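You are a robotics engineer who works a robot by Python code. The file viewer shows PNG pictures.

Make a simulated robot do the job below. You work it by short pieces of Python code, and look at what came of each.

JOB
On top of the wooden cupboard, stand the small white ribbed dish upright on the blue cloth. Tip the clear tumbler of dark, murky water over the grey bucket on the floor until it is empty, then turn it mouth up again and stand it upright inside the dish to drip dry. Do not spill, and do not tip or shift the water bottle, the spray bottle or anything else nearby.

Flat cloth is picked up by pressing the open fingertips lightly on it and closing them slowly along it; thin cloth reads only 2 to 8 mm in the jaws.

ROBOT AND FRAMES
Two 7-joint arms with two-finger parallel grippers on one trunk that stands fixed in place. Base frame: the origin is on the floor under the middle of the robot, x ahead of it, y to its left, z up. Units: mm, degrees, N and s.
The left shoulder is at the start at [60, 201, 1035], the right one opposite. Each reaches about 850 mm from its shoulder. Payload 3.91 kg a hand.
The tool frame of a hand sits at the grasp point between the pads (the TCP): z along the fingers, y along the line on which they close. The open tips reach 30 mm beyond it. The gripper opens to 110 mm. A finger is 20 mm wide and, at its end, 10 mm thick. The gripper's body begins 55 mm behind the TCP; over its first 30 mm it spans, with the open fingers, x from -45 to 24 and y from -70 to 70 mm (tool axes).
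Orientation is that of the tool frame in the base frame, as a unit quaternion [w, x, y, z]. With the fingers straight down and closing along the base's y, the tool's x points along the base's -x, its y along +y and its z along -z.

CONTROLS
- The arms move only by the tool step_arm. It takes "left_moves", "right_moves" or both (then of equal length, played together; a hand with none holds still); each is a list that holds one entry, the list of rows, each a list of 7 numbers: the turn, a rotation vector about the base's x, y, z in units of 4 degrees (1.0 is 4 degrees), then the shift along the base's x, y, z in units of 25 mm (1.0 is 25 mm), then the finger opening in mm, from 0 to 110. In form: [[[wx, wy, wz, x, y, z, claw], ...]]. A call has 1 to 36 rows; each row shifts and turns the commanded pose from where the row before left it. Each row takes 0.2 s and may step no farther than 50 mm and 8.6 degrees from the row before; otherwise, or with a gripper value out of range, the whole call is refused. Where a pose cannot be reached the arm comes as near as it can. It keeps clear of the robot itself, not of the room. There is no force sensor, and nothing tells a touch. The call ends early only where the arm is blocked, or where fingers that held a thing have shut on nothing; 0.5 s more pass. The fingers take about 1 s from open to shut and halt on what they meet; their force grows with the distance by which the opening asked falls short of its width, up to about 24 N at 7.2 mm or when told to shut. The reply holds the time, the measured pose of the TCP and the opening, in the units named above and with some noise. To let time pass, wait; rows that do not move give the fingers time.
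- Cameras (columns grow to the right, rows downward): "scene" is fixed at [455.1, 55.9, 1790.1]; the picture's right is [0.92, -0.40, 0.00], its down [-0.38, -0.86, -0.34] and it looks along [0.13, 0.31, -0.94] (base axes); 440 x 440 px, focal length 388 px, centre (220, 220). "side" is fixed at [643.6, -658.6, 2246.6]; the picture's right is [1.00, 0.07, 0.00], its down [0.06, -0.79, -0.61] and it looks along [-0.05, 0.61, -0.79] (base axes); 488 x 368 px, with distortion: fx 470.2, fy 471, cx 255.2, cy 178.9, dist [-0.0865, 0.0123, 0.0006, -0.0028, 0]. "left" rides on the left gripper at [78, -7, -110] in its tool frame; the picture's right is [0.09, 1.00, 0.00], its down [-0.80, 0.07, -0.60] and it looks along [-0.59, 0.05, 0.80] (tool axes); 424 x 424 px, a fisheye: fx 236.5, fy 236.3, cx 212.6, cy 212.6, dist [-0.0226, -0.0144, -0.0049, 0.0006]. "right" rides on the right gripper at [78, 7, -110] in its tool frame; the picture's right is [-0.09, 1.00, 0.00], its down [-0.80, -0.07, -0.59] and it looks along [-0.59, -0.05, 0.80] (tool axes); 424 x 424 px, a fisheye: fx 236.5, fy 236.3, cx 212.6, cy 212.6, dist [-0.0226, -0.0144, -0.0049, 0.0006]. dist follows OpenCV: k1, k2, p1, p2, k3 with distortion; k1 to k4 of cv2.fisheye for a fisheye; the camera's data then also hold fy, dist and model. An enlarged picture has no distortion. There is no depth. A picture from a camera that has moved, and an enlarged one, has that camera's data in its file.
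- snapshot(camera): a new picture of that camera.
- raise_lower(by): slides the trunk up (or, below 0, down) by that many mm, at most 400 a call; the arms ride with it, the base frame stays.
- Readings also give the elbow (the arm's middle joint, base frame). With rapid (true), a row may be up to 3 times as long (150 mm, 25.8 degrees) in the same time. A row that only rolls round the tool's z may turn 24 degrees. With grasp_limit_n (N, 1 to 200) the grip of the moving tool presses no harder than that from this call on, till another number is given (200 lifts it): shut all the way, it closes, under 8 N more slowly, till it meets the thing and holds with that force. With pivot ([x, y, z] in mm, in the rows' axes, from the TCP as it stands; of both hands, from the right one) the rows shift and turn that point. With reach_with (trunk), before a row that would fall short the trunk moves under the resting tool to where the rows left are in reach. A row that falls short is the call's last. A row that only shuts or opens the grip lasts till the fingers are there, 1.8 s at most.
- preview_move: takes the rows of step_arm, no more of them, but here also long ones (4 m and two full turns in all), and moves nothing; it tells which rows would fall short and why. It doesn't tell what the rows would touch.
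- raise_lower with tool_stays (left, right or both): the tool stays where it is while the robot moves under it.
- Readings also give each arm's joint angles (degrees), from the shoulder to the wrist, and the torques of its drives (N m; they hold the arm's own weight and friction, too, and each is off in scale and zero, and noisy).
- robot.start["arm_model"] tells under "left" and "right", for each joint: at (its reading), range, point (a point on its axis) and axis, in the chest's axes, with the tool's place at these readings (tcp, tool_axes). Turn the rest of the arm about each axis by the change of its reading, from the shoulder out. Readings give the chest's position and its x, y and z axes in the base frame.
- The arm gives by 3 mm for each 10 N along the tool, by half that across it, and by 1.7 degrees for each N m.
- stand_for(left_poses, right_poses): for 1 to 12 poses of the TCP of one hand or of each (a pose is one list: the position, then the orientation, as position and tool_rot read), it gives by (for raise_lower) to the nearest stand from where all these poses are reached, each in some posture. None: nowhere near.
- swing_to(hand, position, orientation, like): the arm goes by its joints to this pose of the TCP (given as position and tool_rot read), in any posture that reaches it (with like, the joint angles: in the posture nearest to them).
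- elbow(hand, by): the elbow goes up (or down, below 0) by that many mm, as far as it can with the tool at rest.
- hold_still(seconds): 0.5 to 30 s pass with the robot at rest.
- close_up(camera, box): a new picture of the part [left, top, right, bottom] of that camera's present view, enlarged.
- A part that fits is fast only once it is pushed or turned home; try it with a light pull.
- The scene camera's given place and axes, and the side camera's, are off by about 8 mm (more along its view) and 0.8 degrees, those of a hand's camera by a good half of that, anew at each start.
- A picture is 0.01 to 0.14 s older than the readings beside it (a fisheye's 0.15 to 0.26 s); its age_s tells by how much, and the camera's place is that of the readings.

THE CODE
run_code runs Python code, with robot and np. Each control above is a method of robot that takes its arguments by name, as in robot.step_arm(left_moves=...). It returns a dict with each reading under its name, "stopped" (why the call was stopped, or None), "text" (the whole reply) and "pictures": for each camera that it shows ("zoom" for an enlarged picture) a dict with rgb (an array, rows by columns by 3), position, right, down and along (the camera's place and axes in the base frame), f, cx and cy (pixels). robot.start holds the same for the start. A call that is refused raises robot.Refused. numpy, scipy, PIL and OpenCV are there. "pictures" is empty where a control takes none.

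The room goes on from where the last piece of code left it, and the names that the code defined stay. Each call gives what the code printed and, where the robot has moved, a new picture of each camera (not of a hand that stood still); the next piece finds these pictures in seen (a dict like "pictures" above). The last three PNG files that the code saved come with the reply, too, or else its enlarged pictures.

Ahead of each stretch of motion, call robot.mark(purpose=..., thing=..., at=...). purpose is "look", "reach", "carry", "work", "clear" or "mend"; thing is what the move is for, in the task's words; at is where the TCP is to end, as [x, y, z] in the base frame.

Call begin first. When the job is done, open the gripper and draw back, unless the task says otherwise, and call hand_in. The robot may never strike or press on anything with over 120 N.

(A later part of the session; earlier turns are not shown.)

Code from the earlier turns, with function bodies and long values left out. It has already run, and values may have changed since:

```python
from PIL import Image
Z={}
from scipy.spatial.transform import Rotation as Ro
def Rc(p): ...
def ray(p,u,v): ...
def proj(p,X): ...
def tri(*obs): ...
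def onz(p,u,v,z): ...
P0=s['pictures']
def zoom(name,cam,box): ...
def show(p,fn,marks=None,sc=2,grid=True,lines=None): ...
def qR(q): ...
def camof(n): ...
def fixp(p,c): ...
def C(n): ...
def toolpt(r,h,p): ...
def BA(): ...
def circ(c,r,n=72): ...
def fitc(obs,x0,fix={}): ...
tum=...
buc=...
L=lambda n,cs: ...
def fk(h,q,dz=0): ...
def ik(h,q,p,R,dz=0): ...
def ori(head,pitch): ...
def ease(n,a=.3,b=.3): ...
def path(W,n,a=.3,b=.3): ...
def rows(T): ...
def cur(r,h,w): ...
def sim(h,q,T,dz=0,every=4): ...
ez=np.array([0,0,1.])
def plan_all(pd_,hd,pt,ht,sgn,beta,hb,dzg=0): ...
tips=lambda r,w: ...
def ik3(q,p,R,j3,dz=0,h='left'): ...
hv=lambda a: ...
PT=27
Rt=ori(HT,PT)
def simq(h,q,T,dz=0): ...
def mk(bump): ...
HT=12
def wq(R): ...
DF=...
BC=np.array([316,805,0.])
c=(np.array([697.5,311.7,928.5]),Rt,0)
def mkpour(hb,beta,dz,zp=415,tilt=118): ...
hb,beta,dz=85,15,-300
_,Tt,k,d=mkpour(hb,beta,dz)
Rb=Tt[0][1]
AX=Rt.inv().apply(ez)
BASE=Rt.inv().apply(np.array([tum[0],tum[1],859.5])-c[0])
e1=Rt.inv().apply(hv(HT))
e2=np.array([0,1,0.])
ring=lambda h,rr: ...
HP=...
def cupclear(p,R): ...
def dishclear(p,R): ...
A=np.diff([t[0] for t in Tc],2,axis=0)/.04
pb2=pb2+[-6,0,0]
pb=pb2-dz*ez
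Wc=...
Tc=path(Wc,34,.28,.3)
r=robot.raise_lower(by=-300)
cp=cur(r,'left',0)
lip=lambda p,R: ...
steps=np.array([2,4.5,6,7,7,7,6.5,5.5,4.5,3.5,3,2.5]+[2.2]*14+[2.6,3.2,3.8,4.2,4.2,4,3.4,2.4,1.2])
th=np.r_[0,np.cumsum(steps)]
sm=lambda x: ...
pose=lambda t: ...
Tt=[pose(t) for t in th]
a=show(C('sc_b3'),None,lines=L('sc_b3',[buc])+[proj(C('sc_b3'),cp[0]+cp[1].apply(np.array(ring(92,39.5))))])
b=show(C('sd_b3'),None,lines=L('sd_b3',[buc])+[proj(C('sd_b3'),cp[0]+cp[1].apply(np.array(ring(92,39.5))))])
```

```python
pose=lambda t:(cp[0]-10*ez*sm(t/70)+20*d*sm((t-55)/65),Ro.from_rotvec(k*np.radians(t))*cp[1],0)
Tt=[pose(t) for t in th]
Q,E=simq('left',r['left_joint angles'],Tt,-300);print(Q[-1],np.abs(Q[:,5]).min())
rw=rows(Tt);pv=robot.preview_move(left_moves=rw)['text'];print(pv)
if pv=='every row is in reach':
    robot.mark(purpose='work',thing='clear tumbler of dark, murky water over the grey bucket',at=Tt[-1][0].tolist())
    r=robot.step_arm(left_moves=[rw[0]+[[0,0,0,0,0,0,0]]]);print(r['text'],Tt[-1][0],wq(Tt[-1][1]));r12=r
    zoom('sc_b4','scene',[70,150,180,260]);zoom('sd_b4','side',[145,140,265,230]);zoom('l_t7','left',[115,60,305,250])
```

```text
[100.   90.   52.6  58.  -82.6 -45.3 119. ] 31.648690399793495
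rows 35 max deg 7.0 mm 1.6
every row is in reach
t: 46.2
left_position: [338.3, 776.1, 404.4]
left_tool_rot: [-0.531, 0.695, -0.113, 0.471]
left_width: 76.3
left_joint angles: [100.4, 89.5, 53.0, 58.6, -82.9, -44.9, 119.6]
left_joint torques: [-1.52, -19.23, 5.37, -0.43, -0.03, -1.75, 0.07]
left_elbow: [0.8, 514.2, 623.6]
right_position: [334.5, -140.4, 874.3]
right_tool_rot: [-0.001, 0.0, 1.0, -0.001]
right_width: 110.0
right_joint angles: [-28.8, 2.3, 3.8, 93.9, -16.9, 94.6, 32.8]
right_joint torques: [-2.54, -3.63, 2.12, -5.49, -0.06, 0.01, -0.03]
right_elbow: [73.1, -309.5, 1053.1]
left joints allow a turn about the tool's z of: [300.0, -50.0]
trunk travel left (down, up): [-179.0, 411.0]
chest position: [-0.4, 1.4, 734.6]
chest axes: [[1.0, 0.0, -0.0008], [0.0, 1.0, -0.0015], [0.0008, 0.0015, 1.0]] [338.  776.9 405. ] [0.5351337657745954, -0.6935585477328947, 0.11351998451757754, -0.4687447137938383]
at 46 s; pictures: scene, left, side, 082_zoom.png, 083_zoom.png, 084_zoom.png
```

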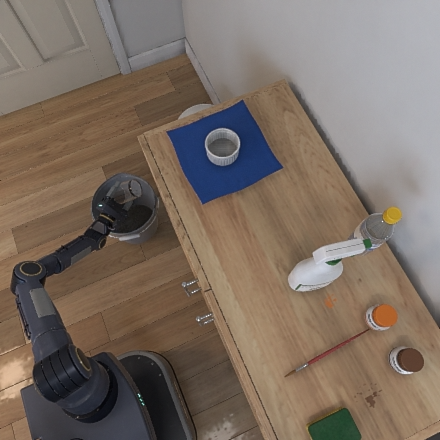

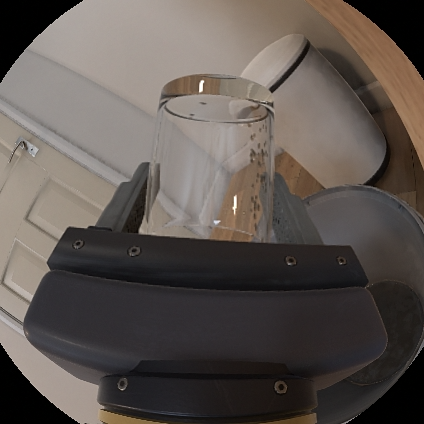

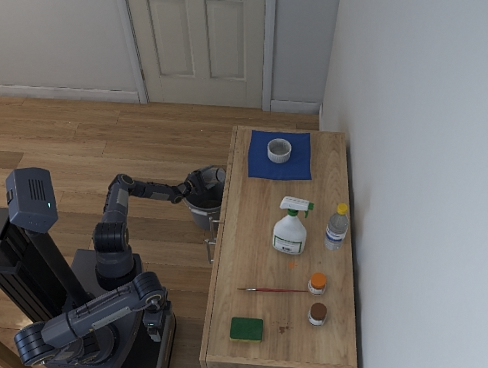

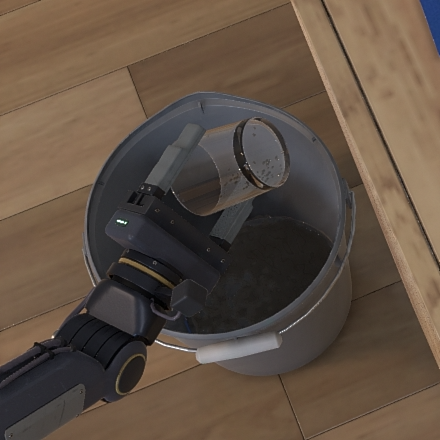

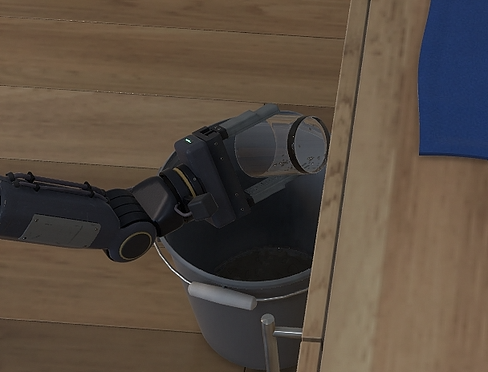

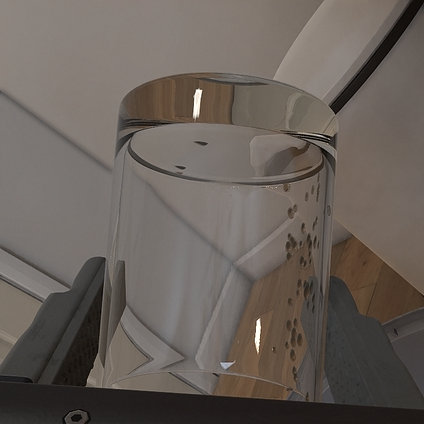

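```python
r=robot.hold_still(seconds=1.5)
zoom('l_t8','left',[115,60,305,250])
n=20;tt=th[-1]*(1-np.r_[0,ease(n,.25,.25)])
p_end=Tt[-1][0]
Tu=[(p_end+np.array([8,-10,130])*sm((th[-1]-t-15)/(th[-1]-15)),Ro.from_rotvec(k*np.radians(t))*cp[1],0) for t in tt]
rows(Tu)
q=sim('left',r['left_joint angles'],Tu,-300,every=5)
print([round(cupclear(p,R)) for p,R,w in Tu])
HF=40;Rf=ori(HF,PT)
pf=np.array([DF[0],DF[1],873.])-Rf.apply(BASE)
for up in (300,370):
    p0=Tu[-1][0]+up*ez
    Tb=path([(p0,Rb,0),(np.array([375,735,985.]),ori(78,PT),0),(np.array([520,630,1012.]),ori(56,PT),0),(pf+[-22,10,66],ori(HF+2,PT),0),(pf+52*ez,Rf,0)],22)
    print(up,[round(cupclear(p,R)) for p,R,w in Tb],[round(dishclear(p,R)) for p,R,w in Tb])
    sim('left',q,Tb+[(pf,Rf,0)],up-300,every=5)
```

```text
rows 20 max deg 7.2 mm 13.6
0 [338. 777. 405.] [100.  90.  53.  58. -83. -45. 119.] el [  1. 514. 621.] wr [180. 647. 402.] 
5 [338. 777. 407.] [102.  84.  53.  67. -69. -33.  89.] el [ -7. 524. 658.] wr [187. 644. 446.] 
10 [341. 773. 456.] [ 90.  60.  32.  81. -18. -32.  39.] el [ 62. 535. 792.] wr [229. 626. 544.] 
15 [345. 768. 518.] [ 61.  45.   1.  86.  26. -33.  -1.] el [175. 481. 886.] wr [292. 600. 622.] 
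20 [346. 767. 535.] [ 47.  47. -13.  85.  48. -38. -29.] el [228. 451. 890.] wr [331. 585. 627.] 
[79, 79, 79, 80, 81, 82, 83, 81, 79, 78, 77, 78, 80, 79, 72, 66, 62, 60, 58, 58, 58]
300 [58, 58, 58, 59, 69, 89, 93, 90, 84, 76, 70, 73, 76, 78, 79, 79, 78, 78, 76, 75, 70, 63, 61] [228, 228, 228, 227, 226, 227, 229, 228, 220, 206, 188, 168, 148, 116, 87, 61, 37, 30, 28, 27, 22, 15, 13]
0 [346. 767. 835.] [ 47.  47. -13.  85.  48. -38. -28.] el [ 227.  451. 1190.] wr [330. 585. 928.] 
5 [356. 755. 935.] [ 42.  33. -15.  90.  56. -33. -41.] el [ 197.  414. 1260.] wr [ 331.  574. 1028.] 
10 [ 420.  700. 1001.] [ 34.  24. -13.  93.  60. -29. -54.] el [ 175.  379. 1299.] wr [ 359.  528. 1095.] 
15 [ 547.  610. 1012.] [ 25.  29.  -8.  89.  61. -26. -61.] el [ 206.  367. 1292.] wr [ 436.  466. 1105.] 
20 [ 647.  545. 1003.] [ 19.  38.  -6.  78.  66. -23. -70.] el [ 256.  356. 1264.] wr [ 509.  426. 1096.] 
23 [658. 541. 942.] [ 23.  45.  -3.  77.  51. -26. -56.] el [ 280.  369. 1229.] wr [ 518.  423. 1035.] 
370 [72, 74, 80, 91, 97, 93, 86, 78, 71, 70, 74, 77, 78, 79, 79, 79, 78, 77, 76, 75, 69, 63, 61] [230, 229, 229, 229, 230, 231, 223, 211, 196, 180, 164, 146, 119, 93, 69, 47, 31, 29, 28, 27, 21, 15, 13]
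0 [346. 767. 905.] [ 47.  47. -13.  85.  48. -38. -28.] el [ 227.  451. 1260.] wr [330. 585. 998.] 
5 [366. 743. 975.] [ 43.  36. -13.  91.  49. -35. -35.] el [ 206.  423. 1315.] wr [ 334.  564. 1068.] 
10 [ 451.  677. 1007.] [ 36.  33. -10.  94.  45. -33. -39.] el [ 207.  399. 1337.] wr [ 376.  511. 1100.] 
15 [ 560.  601. 1012.] [ 28.  37.  -7.  89.  44. -30. -44.] el [ 240.  383. 1327.] wr [ 445.  459. 1105.] 
20 [ 648.  545. 1002.] [ 22.  45.  -6.  79.  47. -26. -51.] el [ 282.  368. 1299.] wr [ 510.  425. 1095.] 
23 [658. 541. 942.] [ 26.  53.  -2.  76.  38. -29. -44.] el [ 303.  381. 1257.] wr [ 518.  423. 1035.]
at 50 s; pictures: scene, side, 087_zoom.png
```

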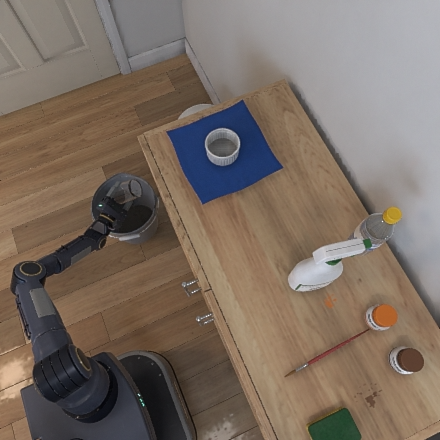

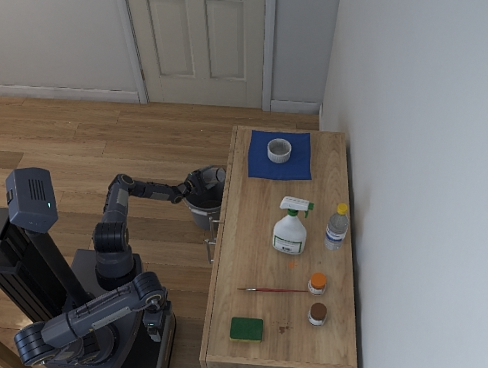

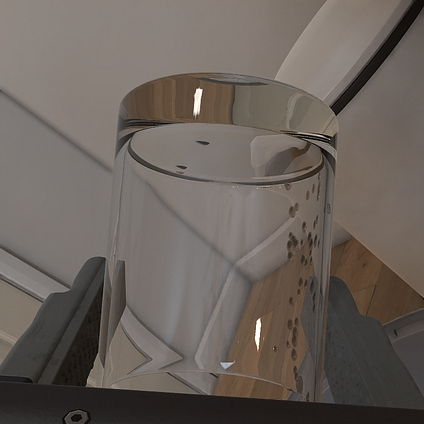

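```python
robot.mark(purpose='work',thing='clear tumbler, turned mouth up again',at=Tu[-1][0].tolist())
r=robot.step_arm(left_moves=rows(Tu));print(r['text']);r13=r
zoom('l_t9','left',[115,60,305,250]);
```

```text
rows 20 max deg 7.2 mm 13.6
t: 54.4
left_position: [344.3, 768.1, 534.2]
left_tool_rot: [0.385, -0.577, 0.627, 0.355]
left_width: 76.3
left_joint angles: [47.8, 46.7, -12.4, 84.8, 47.9, -38.7, -28.6]
left_joint torques: [-4.26, -20.06, -0.9, -5.63, -0.52, -1.36, 0.02]
left_elbow: [226.7, 452.2, 891.8]
right_position: [334.8, -140.4, 874.1]
right_tool_rot: [-0.001, 0.0, 1.0, -0.001]
right_width: 110.0
right_joint angles: [-28.8, 2.3, 3.8, 94.2, -16.9, 94.3, 32.9]
right_joint torques: [-2.37, -3.87, 2.26, -5.76, -0.02, 0.03, -0.02]
right_elbow: [75.5, -312.5, 1054.7]
left joints allow a turn about the tool's z of: [350.0, -300.0]
trunk travel left (down, up): [-179.0, 411.0]
chest position: [1.5, 0.7, 734.8]
chest axes: [[1.0, 0.0, -0.0015], [0.0, 1.0, -0.0013], [0.0015, 0.0013, 1.0]]
at 54 s; pictures: scene, left, side, 090_zoom.png
```

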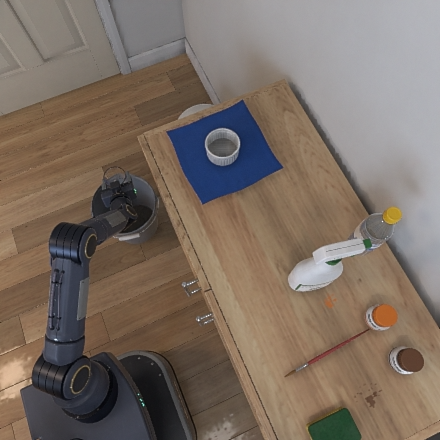

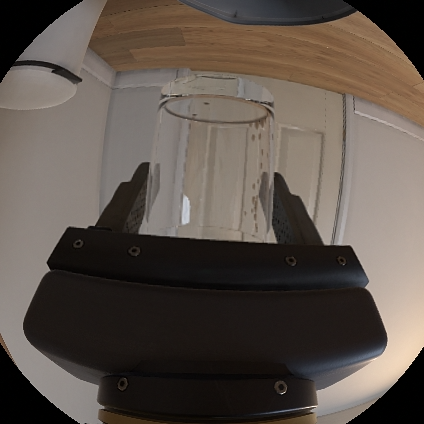

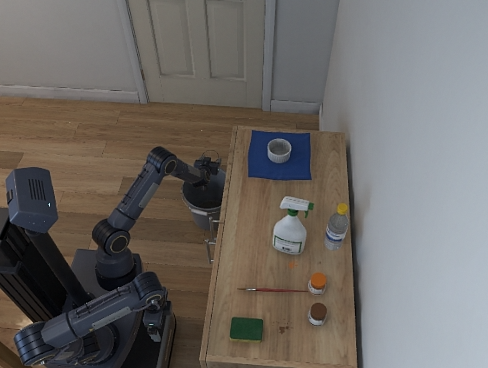

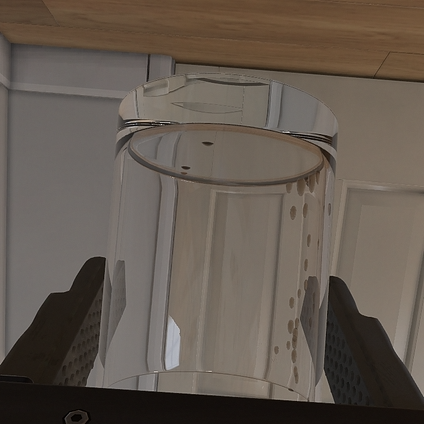

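```python
robot.mark(purpose='carry',thing='clear tumbler',at=pf.tolist())
r=robot.raise_lower(by=370);print(r['stopped'],r['left_position'],r['left_width'],r['chest position'])
zoom('sc_d9','scene',[186,110,260,184])
print('dish picture change',np.abs(Z['sc_d9']['rgb'].astype(float)-Z['sc_d8']['rgb']).mean())
cq=cur(r,'left',0)
Tb=path([cq,(np.array([375,735,985.]),ori(78,PT),0),(np.array([520,630,1014.]),ori(56,PT),0),(pf+[-22,10,69],ori(HF+2,PT),0),(pf+54*ez,Rf,0)],22,.25,.45)
if r['stopped'] is None and abs(cq[0][2]-904)<15:
    r=robot.step_arm(left_moves=rows(Tb));print(r['text'],Tb[-1][0],wq(Rf));r14=r
    zoom('sc_f1','scene',[175,80,275,180]);zoom('sd_f1','side',[229,100,329,175]);zoom('l_f1','left',[115,0,315,200])
    show(C('sc_f1'),'a.png');show(C('sd_f1'),'b.png');show(C('l_f1'),'c.png')
```

```text
None [346.5, 766.3, 904.7] 76.3 [1.4, 1.1, 1104.5]
dish picture change 2.3509349173553717
rows 22 max deg 3.4 mm 29.1
t: 64.3
left_position: [655.2, 540.4, 995.6]
left_tool_rot: [0.488, -0.293, 0.803, 0.179]
left_width: 76.3
left_joint angles: [22.1, 45.9, -4.9, 77.9, 47.3, -25.9, -51.4]
left_joint torques: [-7.1, -20.72, 0.99, -6.74, -0.48, -0.9, -0.12]
left_elbow: [285.5, 366.3, 1295.5]
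right_position: [334.3, -140.9, 1243.7]
right_tool_rot: [-0.001, 0.0, 1.0, -0.001]
right_width: 110.0
right_joint angles: [-30.5, 2.1, 2.1, 94.3, -16.9, 94.4, 32.9]
right_joint torques: [-2.29, -3.46, 2.05, -5.43, -0.05, 0.01, -0.05]
right_elbow: [69.7, -311.5, 1424.2]
left joints allow a turn about the tool's z of: [330.0, -330.0]
trunk travel left (down, up): [-549.0, 41.0]
chest position: [2.6, 1.0, 1105.6]
chest axes: [[1.0, 0.0, -0.002], [0.0, 1.0, -0.0008], [0.002, 0.0008, 1.0]] [658.1 540.6 996. ] [0.4909880456348055, -0.29162011121760834, 0.8012196706292246, 0.178705033991605]
at 64 s; pictures: scene, right, left, side, a.png, b.png, c.png
```

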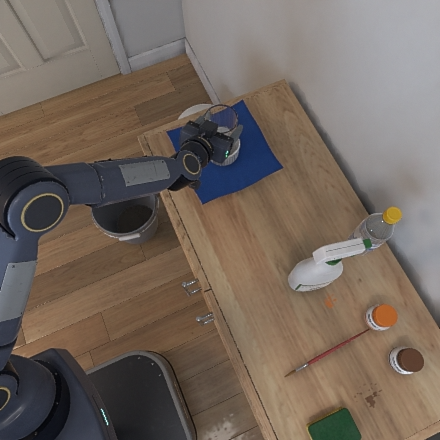

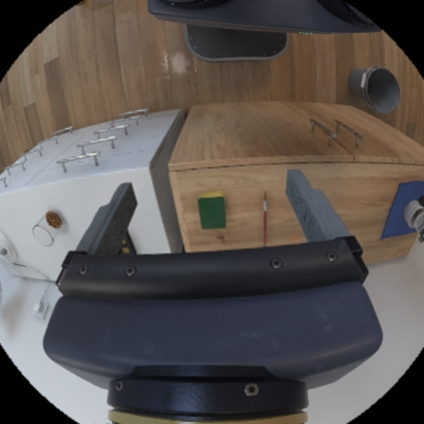

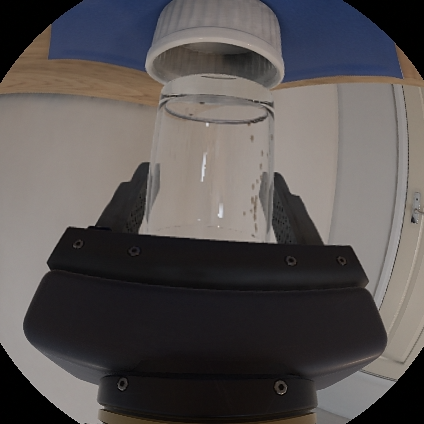

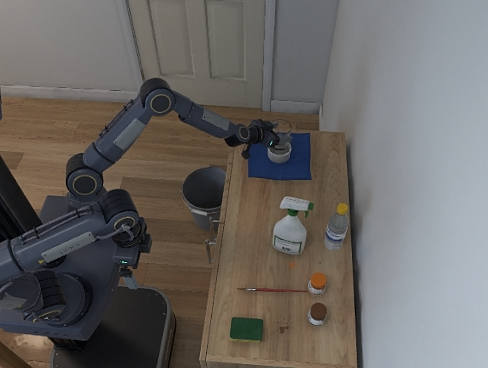

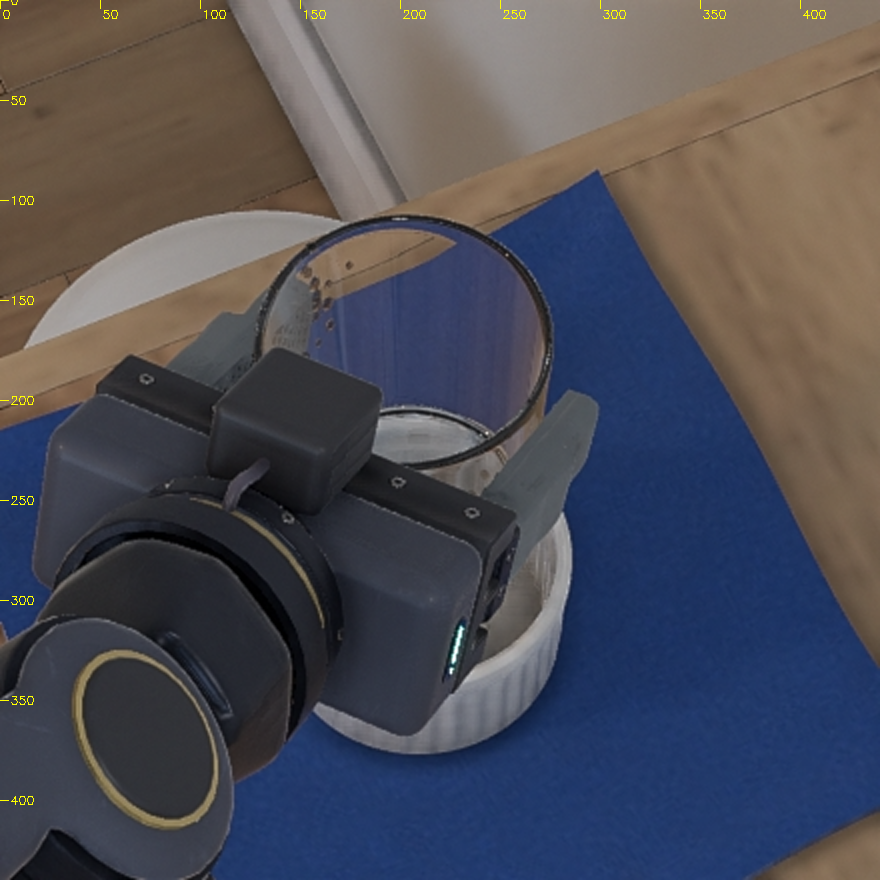

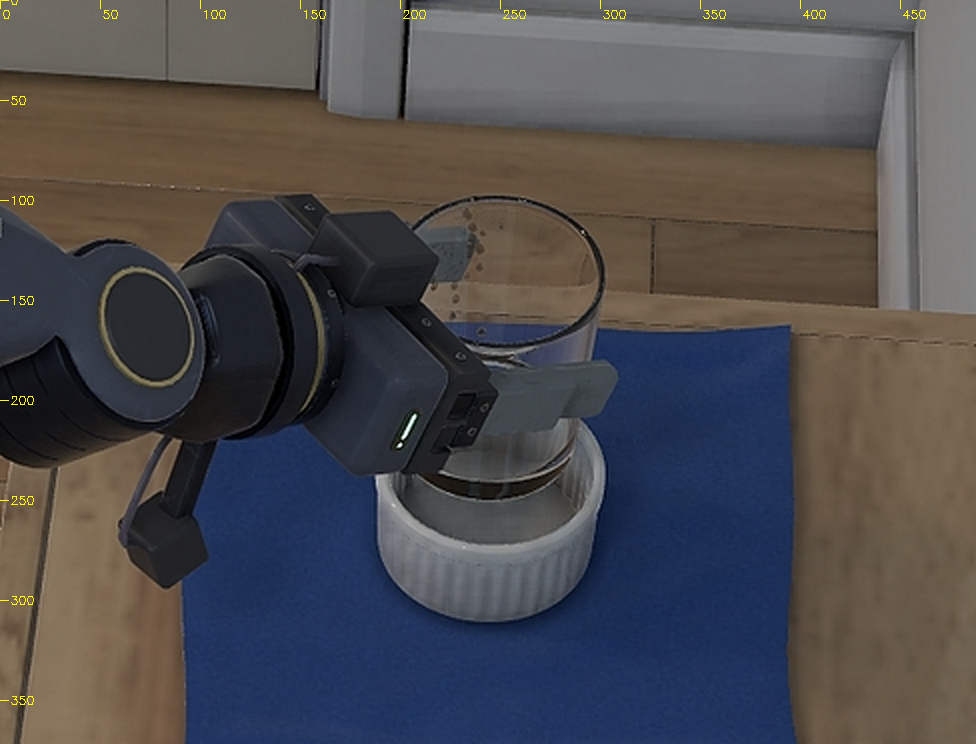

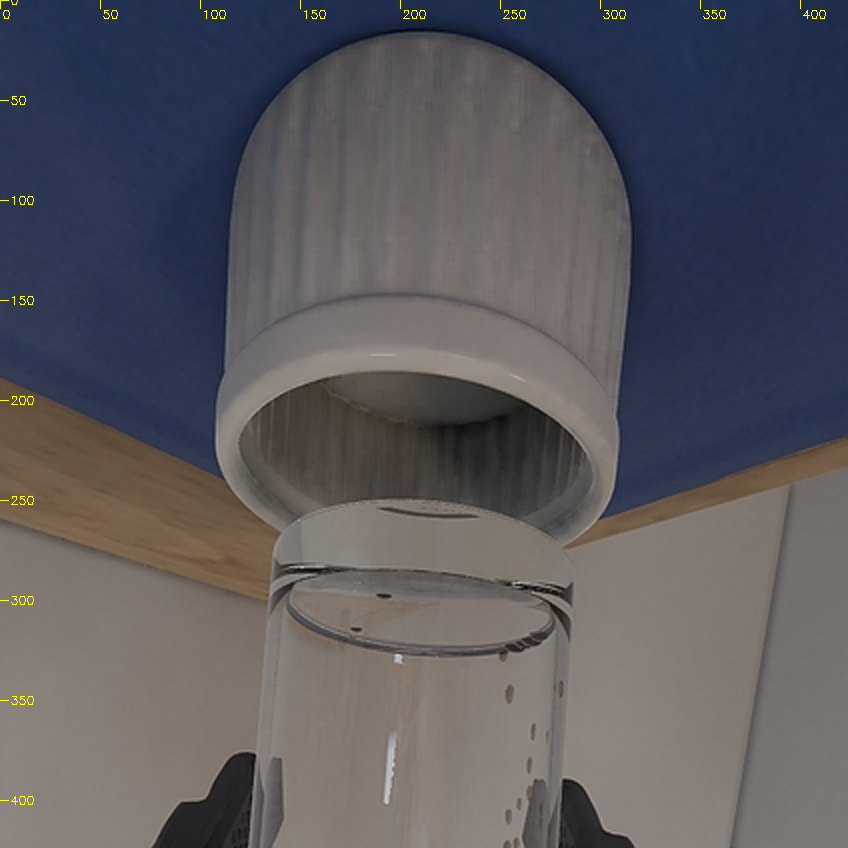

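```python
rim,res=fitc({'sc_f1':[(127,170),(276.5,170),(203,107),(207,235),(153,121),(258,127)],'sd_f1':[(250,97.5),(303,138),(245,175.5),(208,112)]},[662,546,1017,40]);print('rim',rim,res,'dish',DF)
def sil(n,u,v,cxy):
    o,dd=ray(C(n),u,v);t=(np.array(cxy[:2])-o[:2])@dd[:2]/(dd[:2]@dd[:2]);X=o+t*dd
    nn=np.array([-dd[1],dd[0]])/np.linalg.norm(dd[:2]);return round(float((X[:2]-cxy[:2])@nn),1),round(float(X[2]))
print('t3',[sil('l_t3',u,v,tum) for u,v in [(116,100),(332,115),(88,372),(318.5,390)]])
print('t4',[sil('l_t4',u,v,tum) for u,v in [(113,120),(332,135),(90,385),(313,400)]])
print('f1 tumbler',[sil('l_f1',u,v,DF) for u,v in [(136,280),(287,290),(125,420),(280,420)]])
print('f1 dish',[sil('l_f1',u,v,DF) for u,v in [(108,220),(310,225),(115,115),(316,120)]])
print('side tumbler',[sil('sd_f1',u,v,DF) for u,v in [(296,170),(288,220),(303,138)]],'dish',[sil('sd_f1',u,v,DF) for u,v in [(303.5,237),(187.5,240),(189,270),(297,272)]])
print('pred base',toolpt(r,'left',BASE),'axis',np.round(qR(r['left_tool_rot']).apply(AX),3).tolist())
for z in (926,928,930): print(z,[round(np.linalg.norm(onz(C('sd_f1'),u,v,z)[:2]-DF[:2]),1) for u,v in [(252,250.5),(220,244),(275,241)]],'hand',round(np.linalg.norm(onz(C('l_f1'),205,249.5,z)[:2]-DF[:2]),1))
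zoom('sd_f2','side',[249,120,309,170]);zoom('l_f2','left',[135,20,295,130])
cs=[[DF[0],DF[1],909.1,45],[rim[0],rim[1],rim[2]-89,34.8],rim]
a=show(C('sd_f2'),None);b=show(C('sd_f2'),None,lines=L('sd_f2',cs));Image.fromarray(np.hstack([a[:,200:800],b[:,200:800]])).save('a.png')
show(C('l_f2'),'b.png',lines=L('l_f2',cs[:2]));
```

```text
rim [ 661.1  549.9 1014.7   40. ] [-0.4 -0.3 -0.5  0.2  0.4  0.2  0.7 -0.2  0.3 -0.5] dish [663.2 546.4 909.1  45. ]
t3 [(-36.5, 864), (33.9, 862), (-40.9, 950), (38.2, 950)]
t4 [(-37.8, 865), (32.8, 863), (-42.3, 949), (36.7, 949)]
f1 tumbler [(-34.1, 931), (37.5, 930), (-37.0, 995), (41.3, 989)]
f1 dish [(-46.5, 911), (44.1, 904), (-44.6, 872), (41.3, 864)]
side tumbler [(-34.7, 987), (-32.5, 930), (-37.3, 1022)] dish [(-45.9, 913), (44.5, 899), (42.0, 863), (-43.9, 871)]
pred base [659.9 545.9 926.6] axis [0.006, 0.003, 1.0]
926 [np.float64(32.1), np.float64(32.9), np.float64(30.9)] hand 31.2
928 [np.float64(33.8), np.float64(34.4), np.float64(32.1)] hand 35.6
930 [np.float64(35.5), np.float64(35.9), np.float64(33.3)] hand 39.9
at 64 s; pictures: a.png, b.png
```

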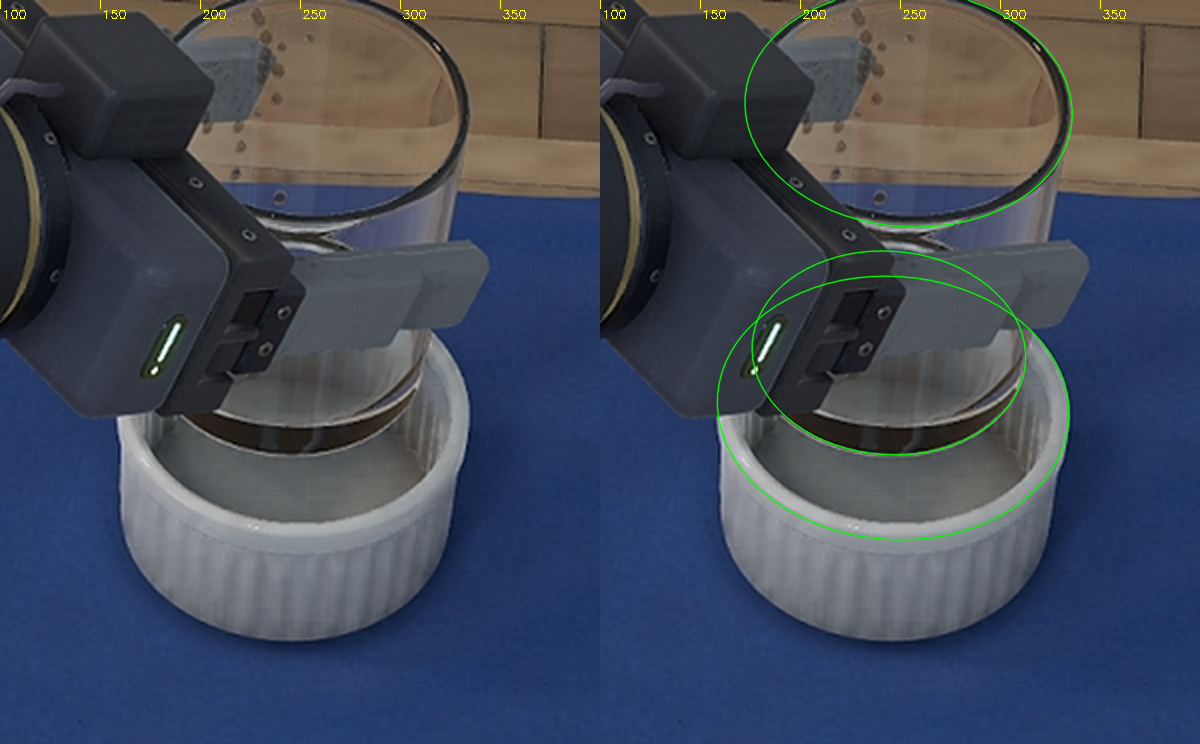

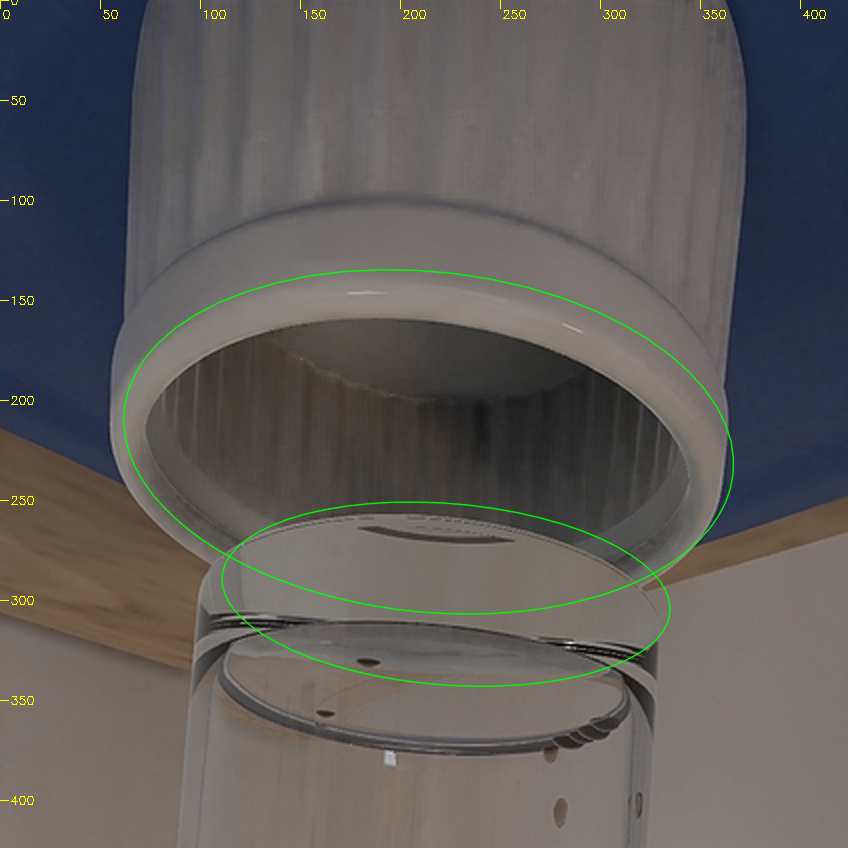

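```python
cq=cur(r,'left',0);off=np.array([3.2,-1.2,0])
Td=path([cq,(cq[0]+off-11*ez,cq[1],0),(cq[0]+off-54.5*ez,cq[1],0)],12,.25,.5)
robot.mark(purpose='carry',thing='clear tumbler',at=Td[-1][0].tolist())
r=robot.step_arm(left_moves=rows(Td));print(r['text'],Td[-1][0]);r15=r
zoom('sc_f3','scene',[175,90,275,190]);zoom('sd_f3','side',[229,110,329,185]);zoom('l_f3','left',[115,60,305,250]);
```

```text
rows 12 max deg 0.0 mm 6.2
t: 67.1
left_position: [662.2, 539.6, 940.5]
left_tool_rot: [0.489, -0.293, 0.802, 0.18]
left_width: 76.3
left_joint angles: [25.0, 53.0, -2.7, 75.2, 39.5, -29.1, -44.6]
left_joint torques: [-7.59, -20.24, 1.72, -6.36, -0.49, -0.92, 0.01]
left_elbow: [304.0, 377.2, 1259.7]
right_position: [334.2, -141.0, 1243.7]
right_tool_rot: [-0.001, 0.0, 1.0, -0.001]
right_width: 110.0
right_joint angles: [-30.4, 2.2, 2.1, 94.3, -16.9, 94.4, 32.9]
right_joint torques: [-2.36, -3.41, 2.15, -5.55, -0.04, -0.04, -0.01]
right_elbow: [69.7, -311.5, 1424.2]
left joints allow a turn about the tool's z of: [330.0, -320.0]
trunk travel left (down, up): [-549.0, 41.0]
chest position: [2.5, 1.0, 1105.6]
chest axes: [[1.0, 0.0, -0.0019], [0.0, 1.0, -0.0007], [0.0019, 0.0007, 1.0]] [658.4 539.2 941.1]
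at 67 s; pictures: scene, left, side, 102_zoom.png, 103_zoom.png, 104_zoom.png
```

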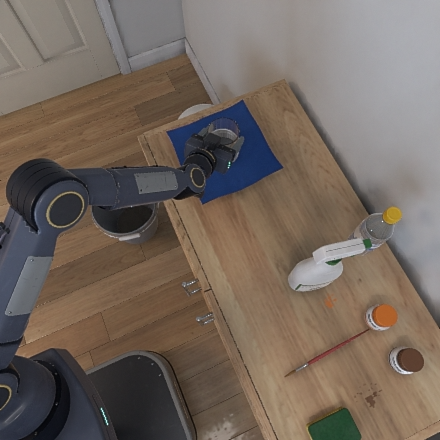

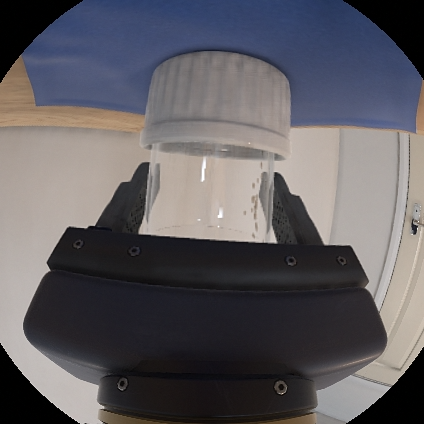

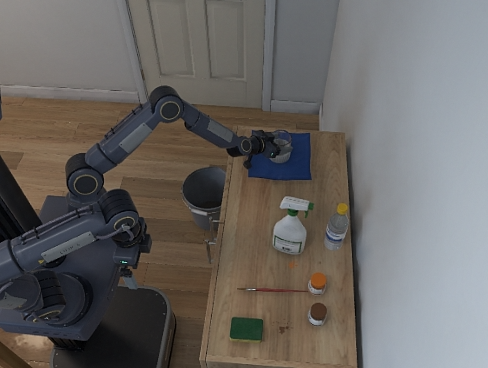

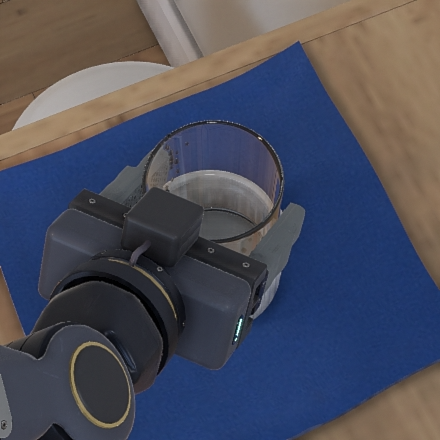

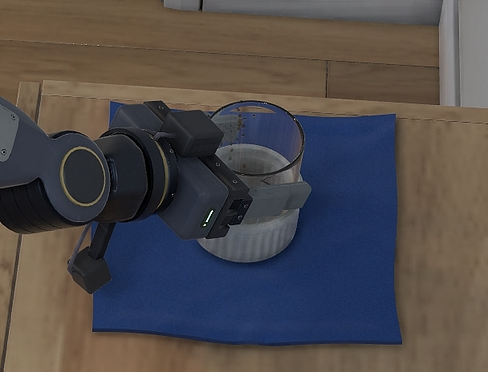

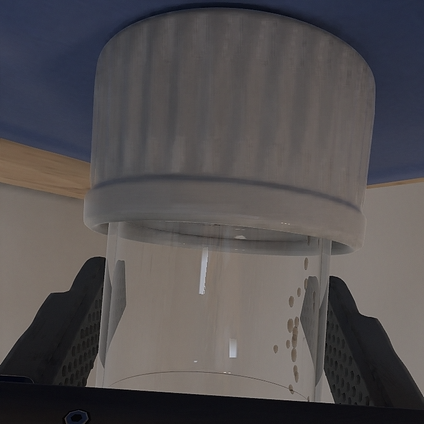

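```python
print('floor',fitc({'sc_d8':[(218,166),(160,183),(280,192),(300,220),(138,215)],'sd_d8':[(243,158.5),(205,168),(285,171)],'l_f1':[(222,212),(175,200),(255,205)],'l_d7':[(232,56),(180,47),(285,48)]},[663,546,872,37.5],{0:DF[0],1:DF[1]}))
print('dish now',[sil('l_f3',u,v,DF) for u,v in [(83,212),(366,232),(96,70),(377,98)]],'tumbler',[sil('l_f3',u,v,DF) for u,v in [(106,240),(330,265),(98,380),(326,395)]])
zoom('sd_f4','side',[249,120,309,170]);zoom('sc_f4','scene',[186,105,260,179])
cs=[[DF[0],DF[1],909.1,45],[DF[0],DF[1],864,41]]
a=show(C('sd_f4'),None);b=show(C('sd_f2'),None);Image.fromarray(np.hstack([a[:,200:800],b[:,200:800]])).save('a.png')
show(C('l_f3'),'b.png',lines=L('l_f3',cs));show(C('sc_f4'),'c.png',lines=L('sc_f4',cs));
```

```text
floor (array([663.2, 546.4, 873.7,  37.5]), array([-0. ,  1.5, -0.8,  0.5,  0.7, -1.7, -1.5,  0.2, -0.1,  0.2, -1.2,
        0.6,  1.8, -0.2,  0. ,  0. ]))
dish now [(-47.9, 908), (43.0, 907), (-45.2, 868), (41.2, 869)] tumbler [(-41.0, 915), (33.4, 917), (-42.2, 960), (37.0, 960)]
at 67 s; pictures: a.png, b.png, c.png
```

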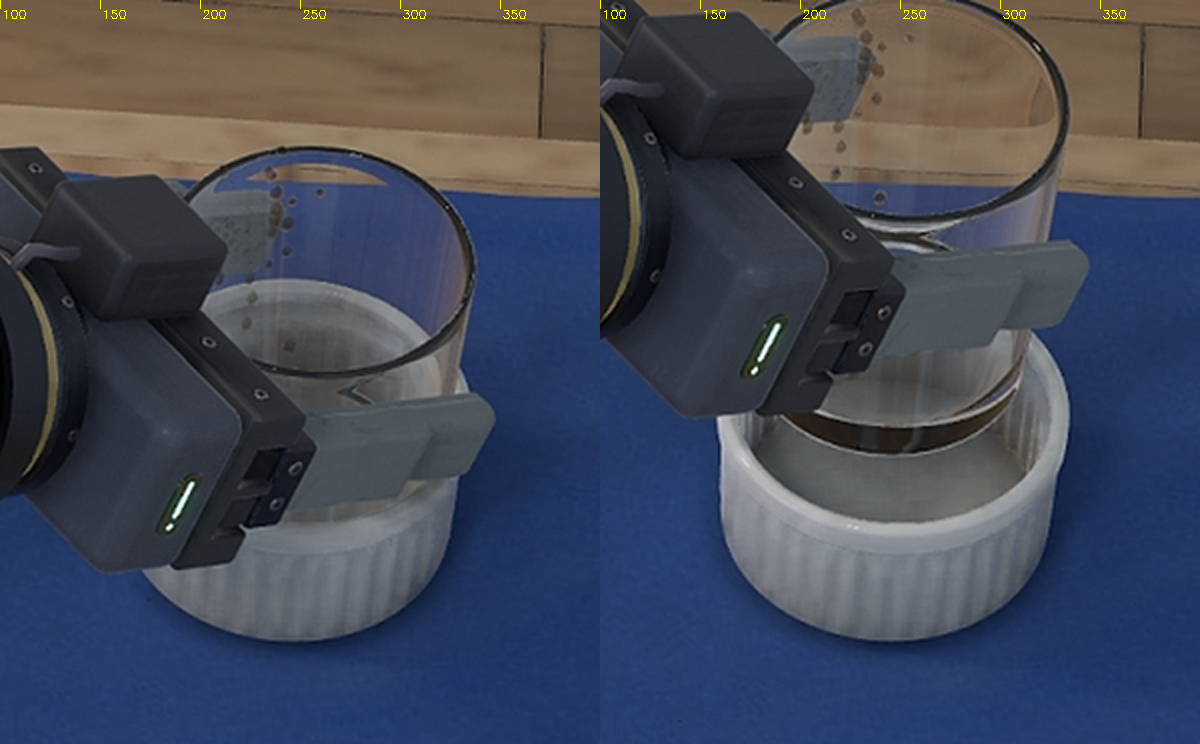

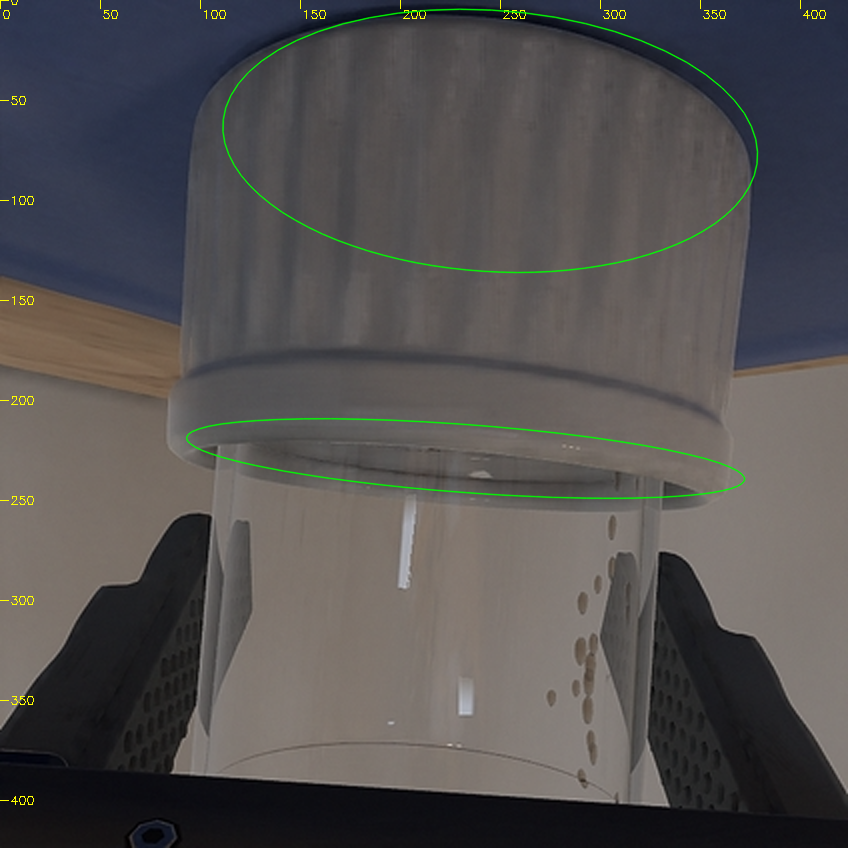

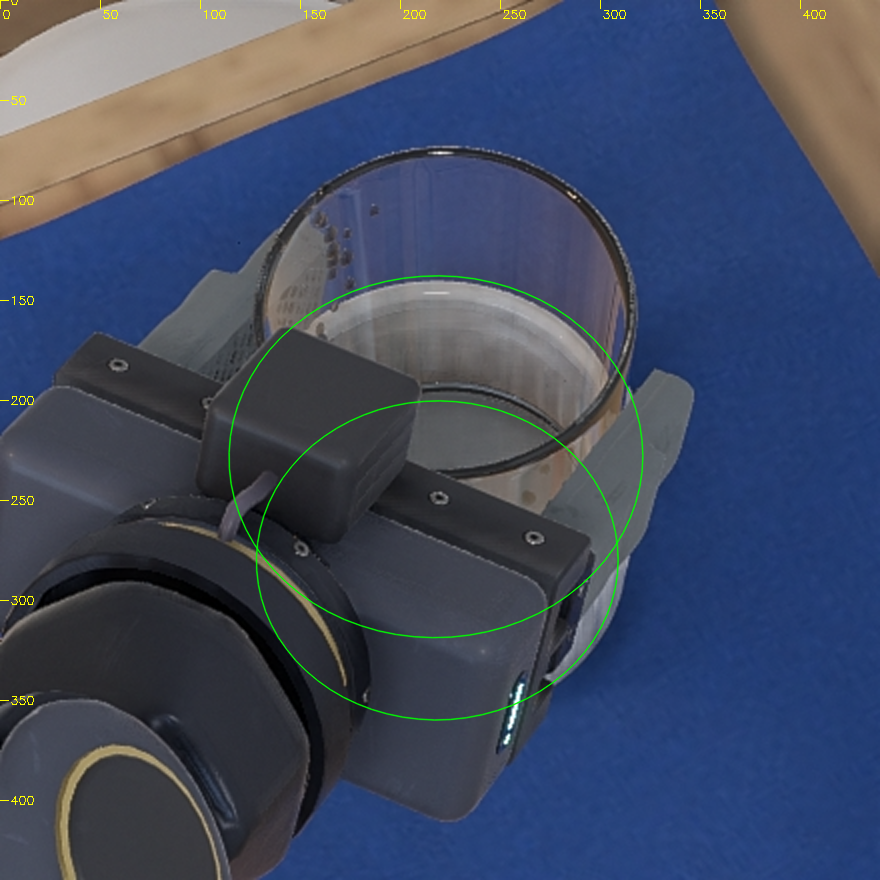

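```python
cq=cur(r,'left',110)
end=cq[0]-135*hv(HF)+65*ez
Te=path([cq,(end,cq[1],110)],10,.5,.3)
print(simq('left',r['left_joint angles'],Te,70)[0][-1])
robot.mark(purpose='clear',thing='clear tumbler',at=end.tolist())
r=robot.step_arm(left_moves=[[[0,0,0,0,0,0,110]]+rows(Te)[0]]);print(r['text']);r16=r
zoom('l_e','left',[150,40,280,170]);zoom('sd_e','side',[249,120,309,170]);zoom('sc_e','scene',[186,105,260,179]);
```

```text
[ 19.6  33.4   0.1 107.8  39.  -43.2 -39.7]
rows 10 max deg 0.0 mm 21.0
t: 70.1
left_position: [557.0, 453.3, 1006.5]
left_tool_rot: [0.491, -0.291, 0.802, 0.177]
left_width: 110.0
left_joint angles: [20.7, 32.8, 1.1, 108.6, 37.6, -43.5, -39.1]
left_joint torques: [-5.37, -14.34, 1.7, -3.99, -0.4, -0.85, -0.06]
left_elbow: [230.5, 359.3, 1347.9]
right_position: [334.2, -142.8, 1243.9]
right_tool_rot: [-0.001, 0.0, 1.0, -0.001]
right_width: 110.0
right_joint angles: [-30.4, 2.2, 2.1, 94.3, -16.9, 94.4, 32.8]
right_joint torques: [-2.28, -3.49, 2.05, -5.43, -0.09, -0.01, 0.0]
right_elbow: [69.7, -311.5, 1424.2]
left joints allow a turn about the tool's z of: [310.0, -320.0]
trunk travel left (down, up): [-549.0, 41.0]
chest position: [1.5, 0.6, 1104.8]
chest axes: [[1.0, 0.0, -0.0015], [0.0, 1.0, -0.0004], [0.0015, 0.0004, 1.0]]
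at 70 s; pictures: scene, left, side, 109_zoom.png, 110_zoom.png, 111_zoom.png
```

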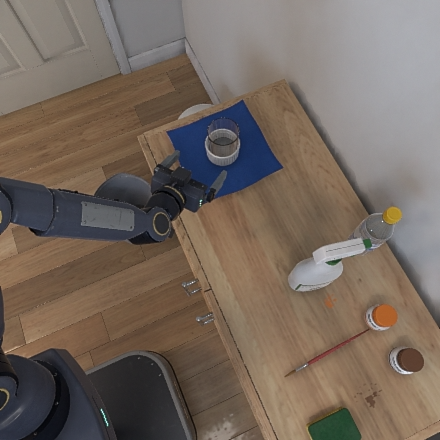

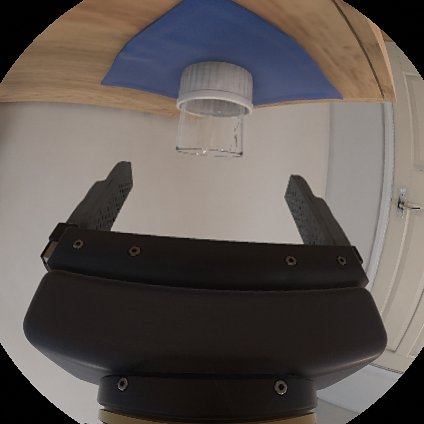

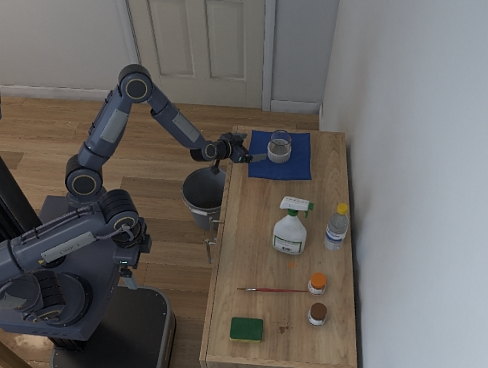

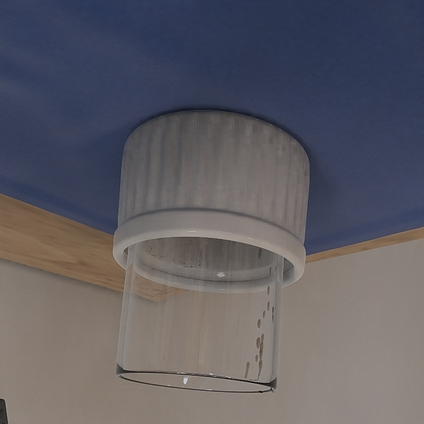

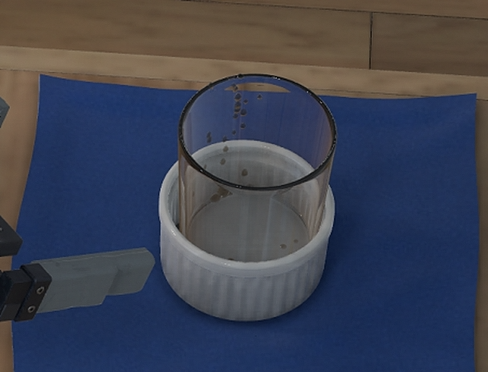

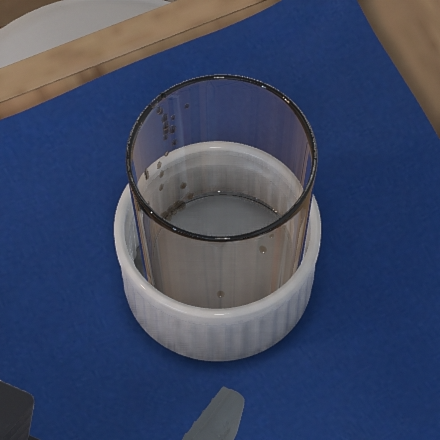

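```python
out=[]
for cam in ('scene','side'):
    a=P0[cam]['rgb'].astype(float);b=robot.snapshot(camera=cam)['pictures'][cam]['rgb'].astype(float)
    out.append(np.clip(np.abs(a-b*np.median(a)/np.median(b))*4,0,255).astype(np.uint8))
Image.fromarray(np.hstack([out[0],np.pad(out[1],((0,72),(0,0),(0,0)))])).resize((1392,660)).save('a.png')
zoom('sc_s2','scene',[255,170,415,330])
Image.fromarray(np.hstack([Z['sc_s']['rgb'],Z['sc_s2']['rgb']]).astype(np.uint8)).save('b.png')
zoom('r_b','right',[335,50,415,130]);zoom('sd_b5','side',[145,145,265,240])
Image.fromarray(np.hstack([Z['r_b']['rgb'][:372],Z['sd_b5']['rgb']]).astype(np.uint8)).save('c.png')
```

```text
at 70 s; pictures: a.png, b.png, c.png
```

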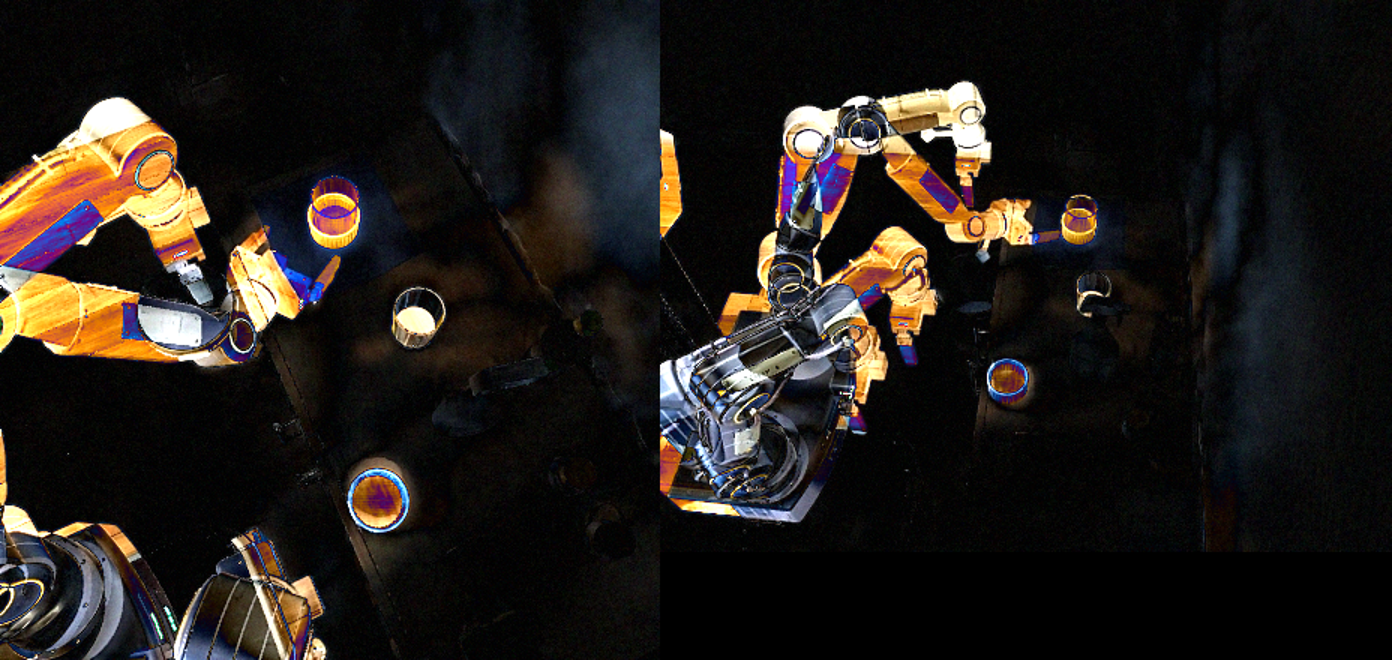

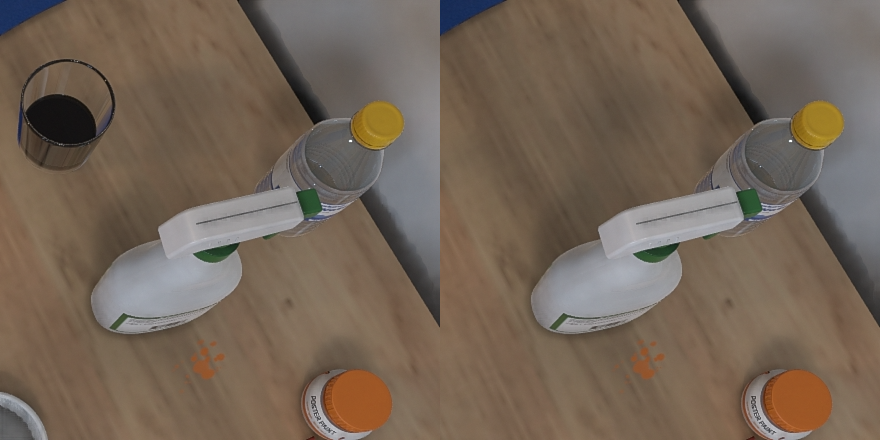

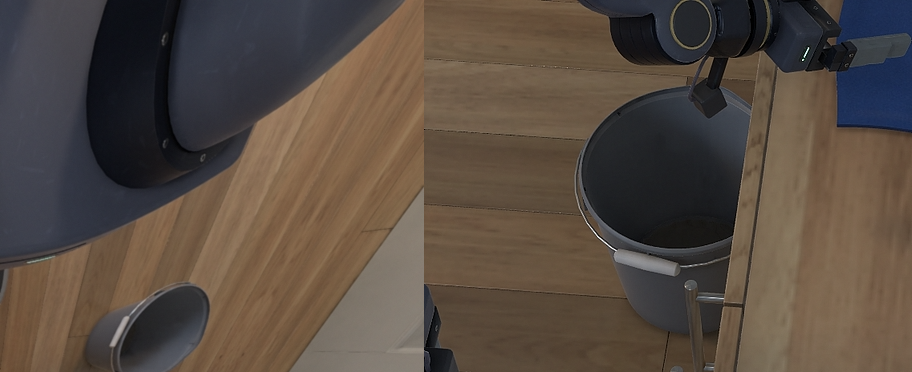

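Request:
hand_in()

```text
Handed in.
```

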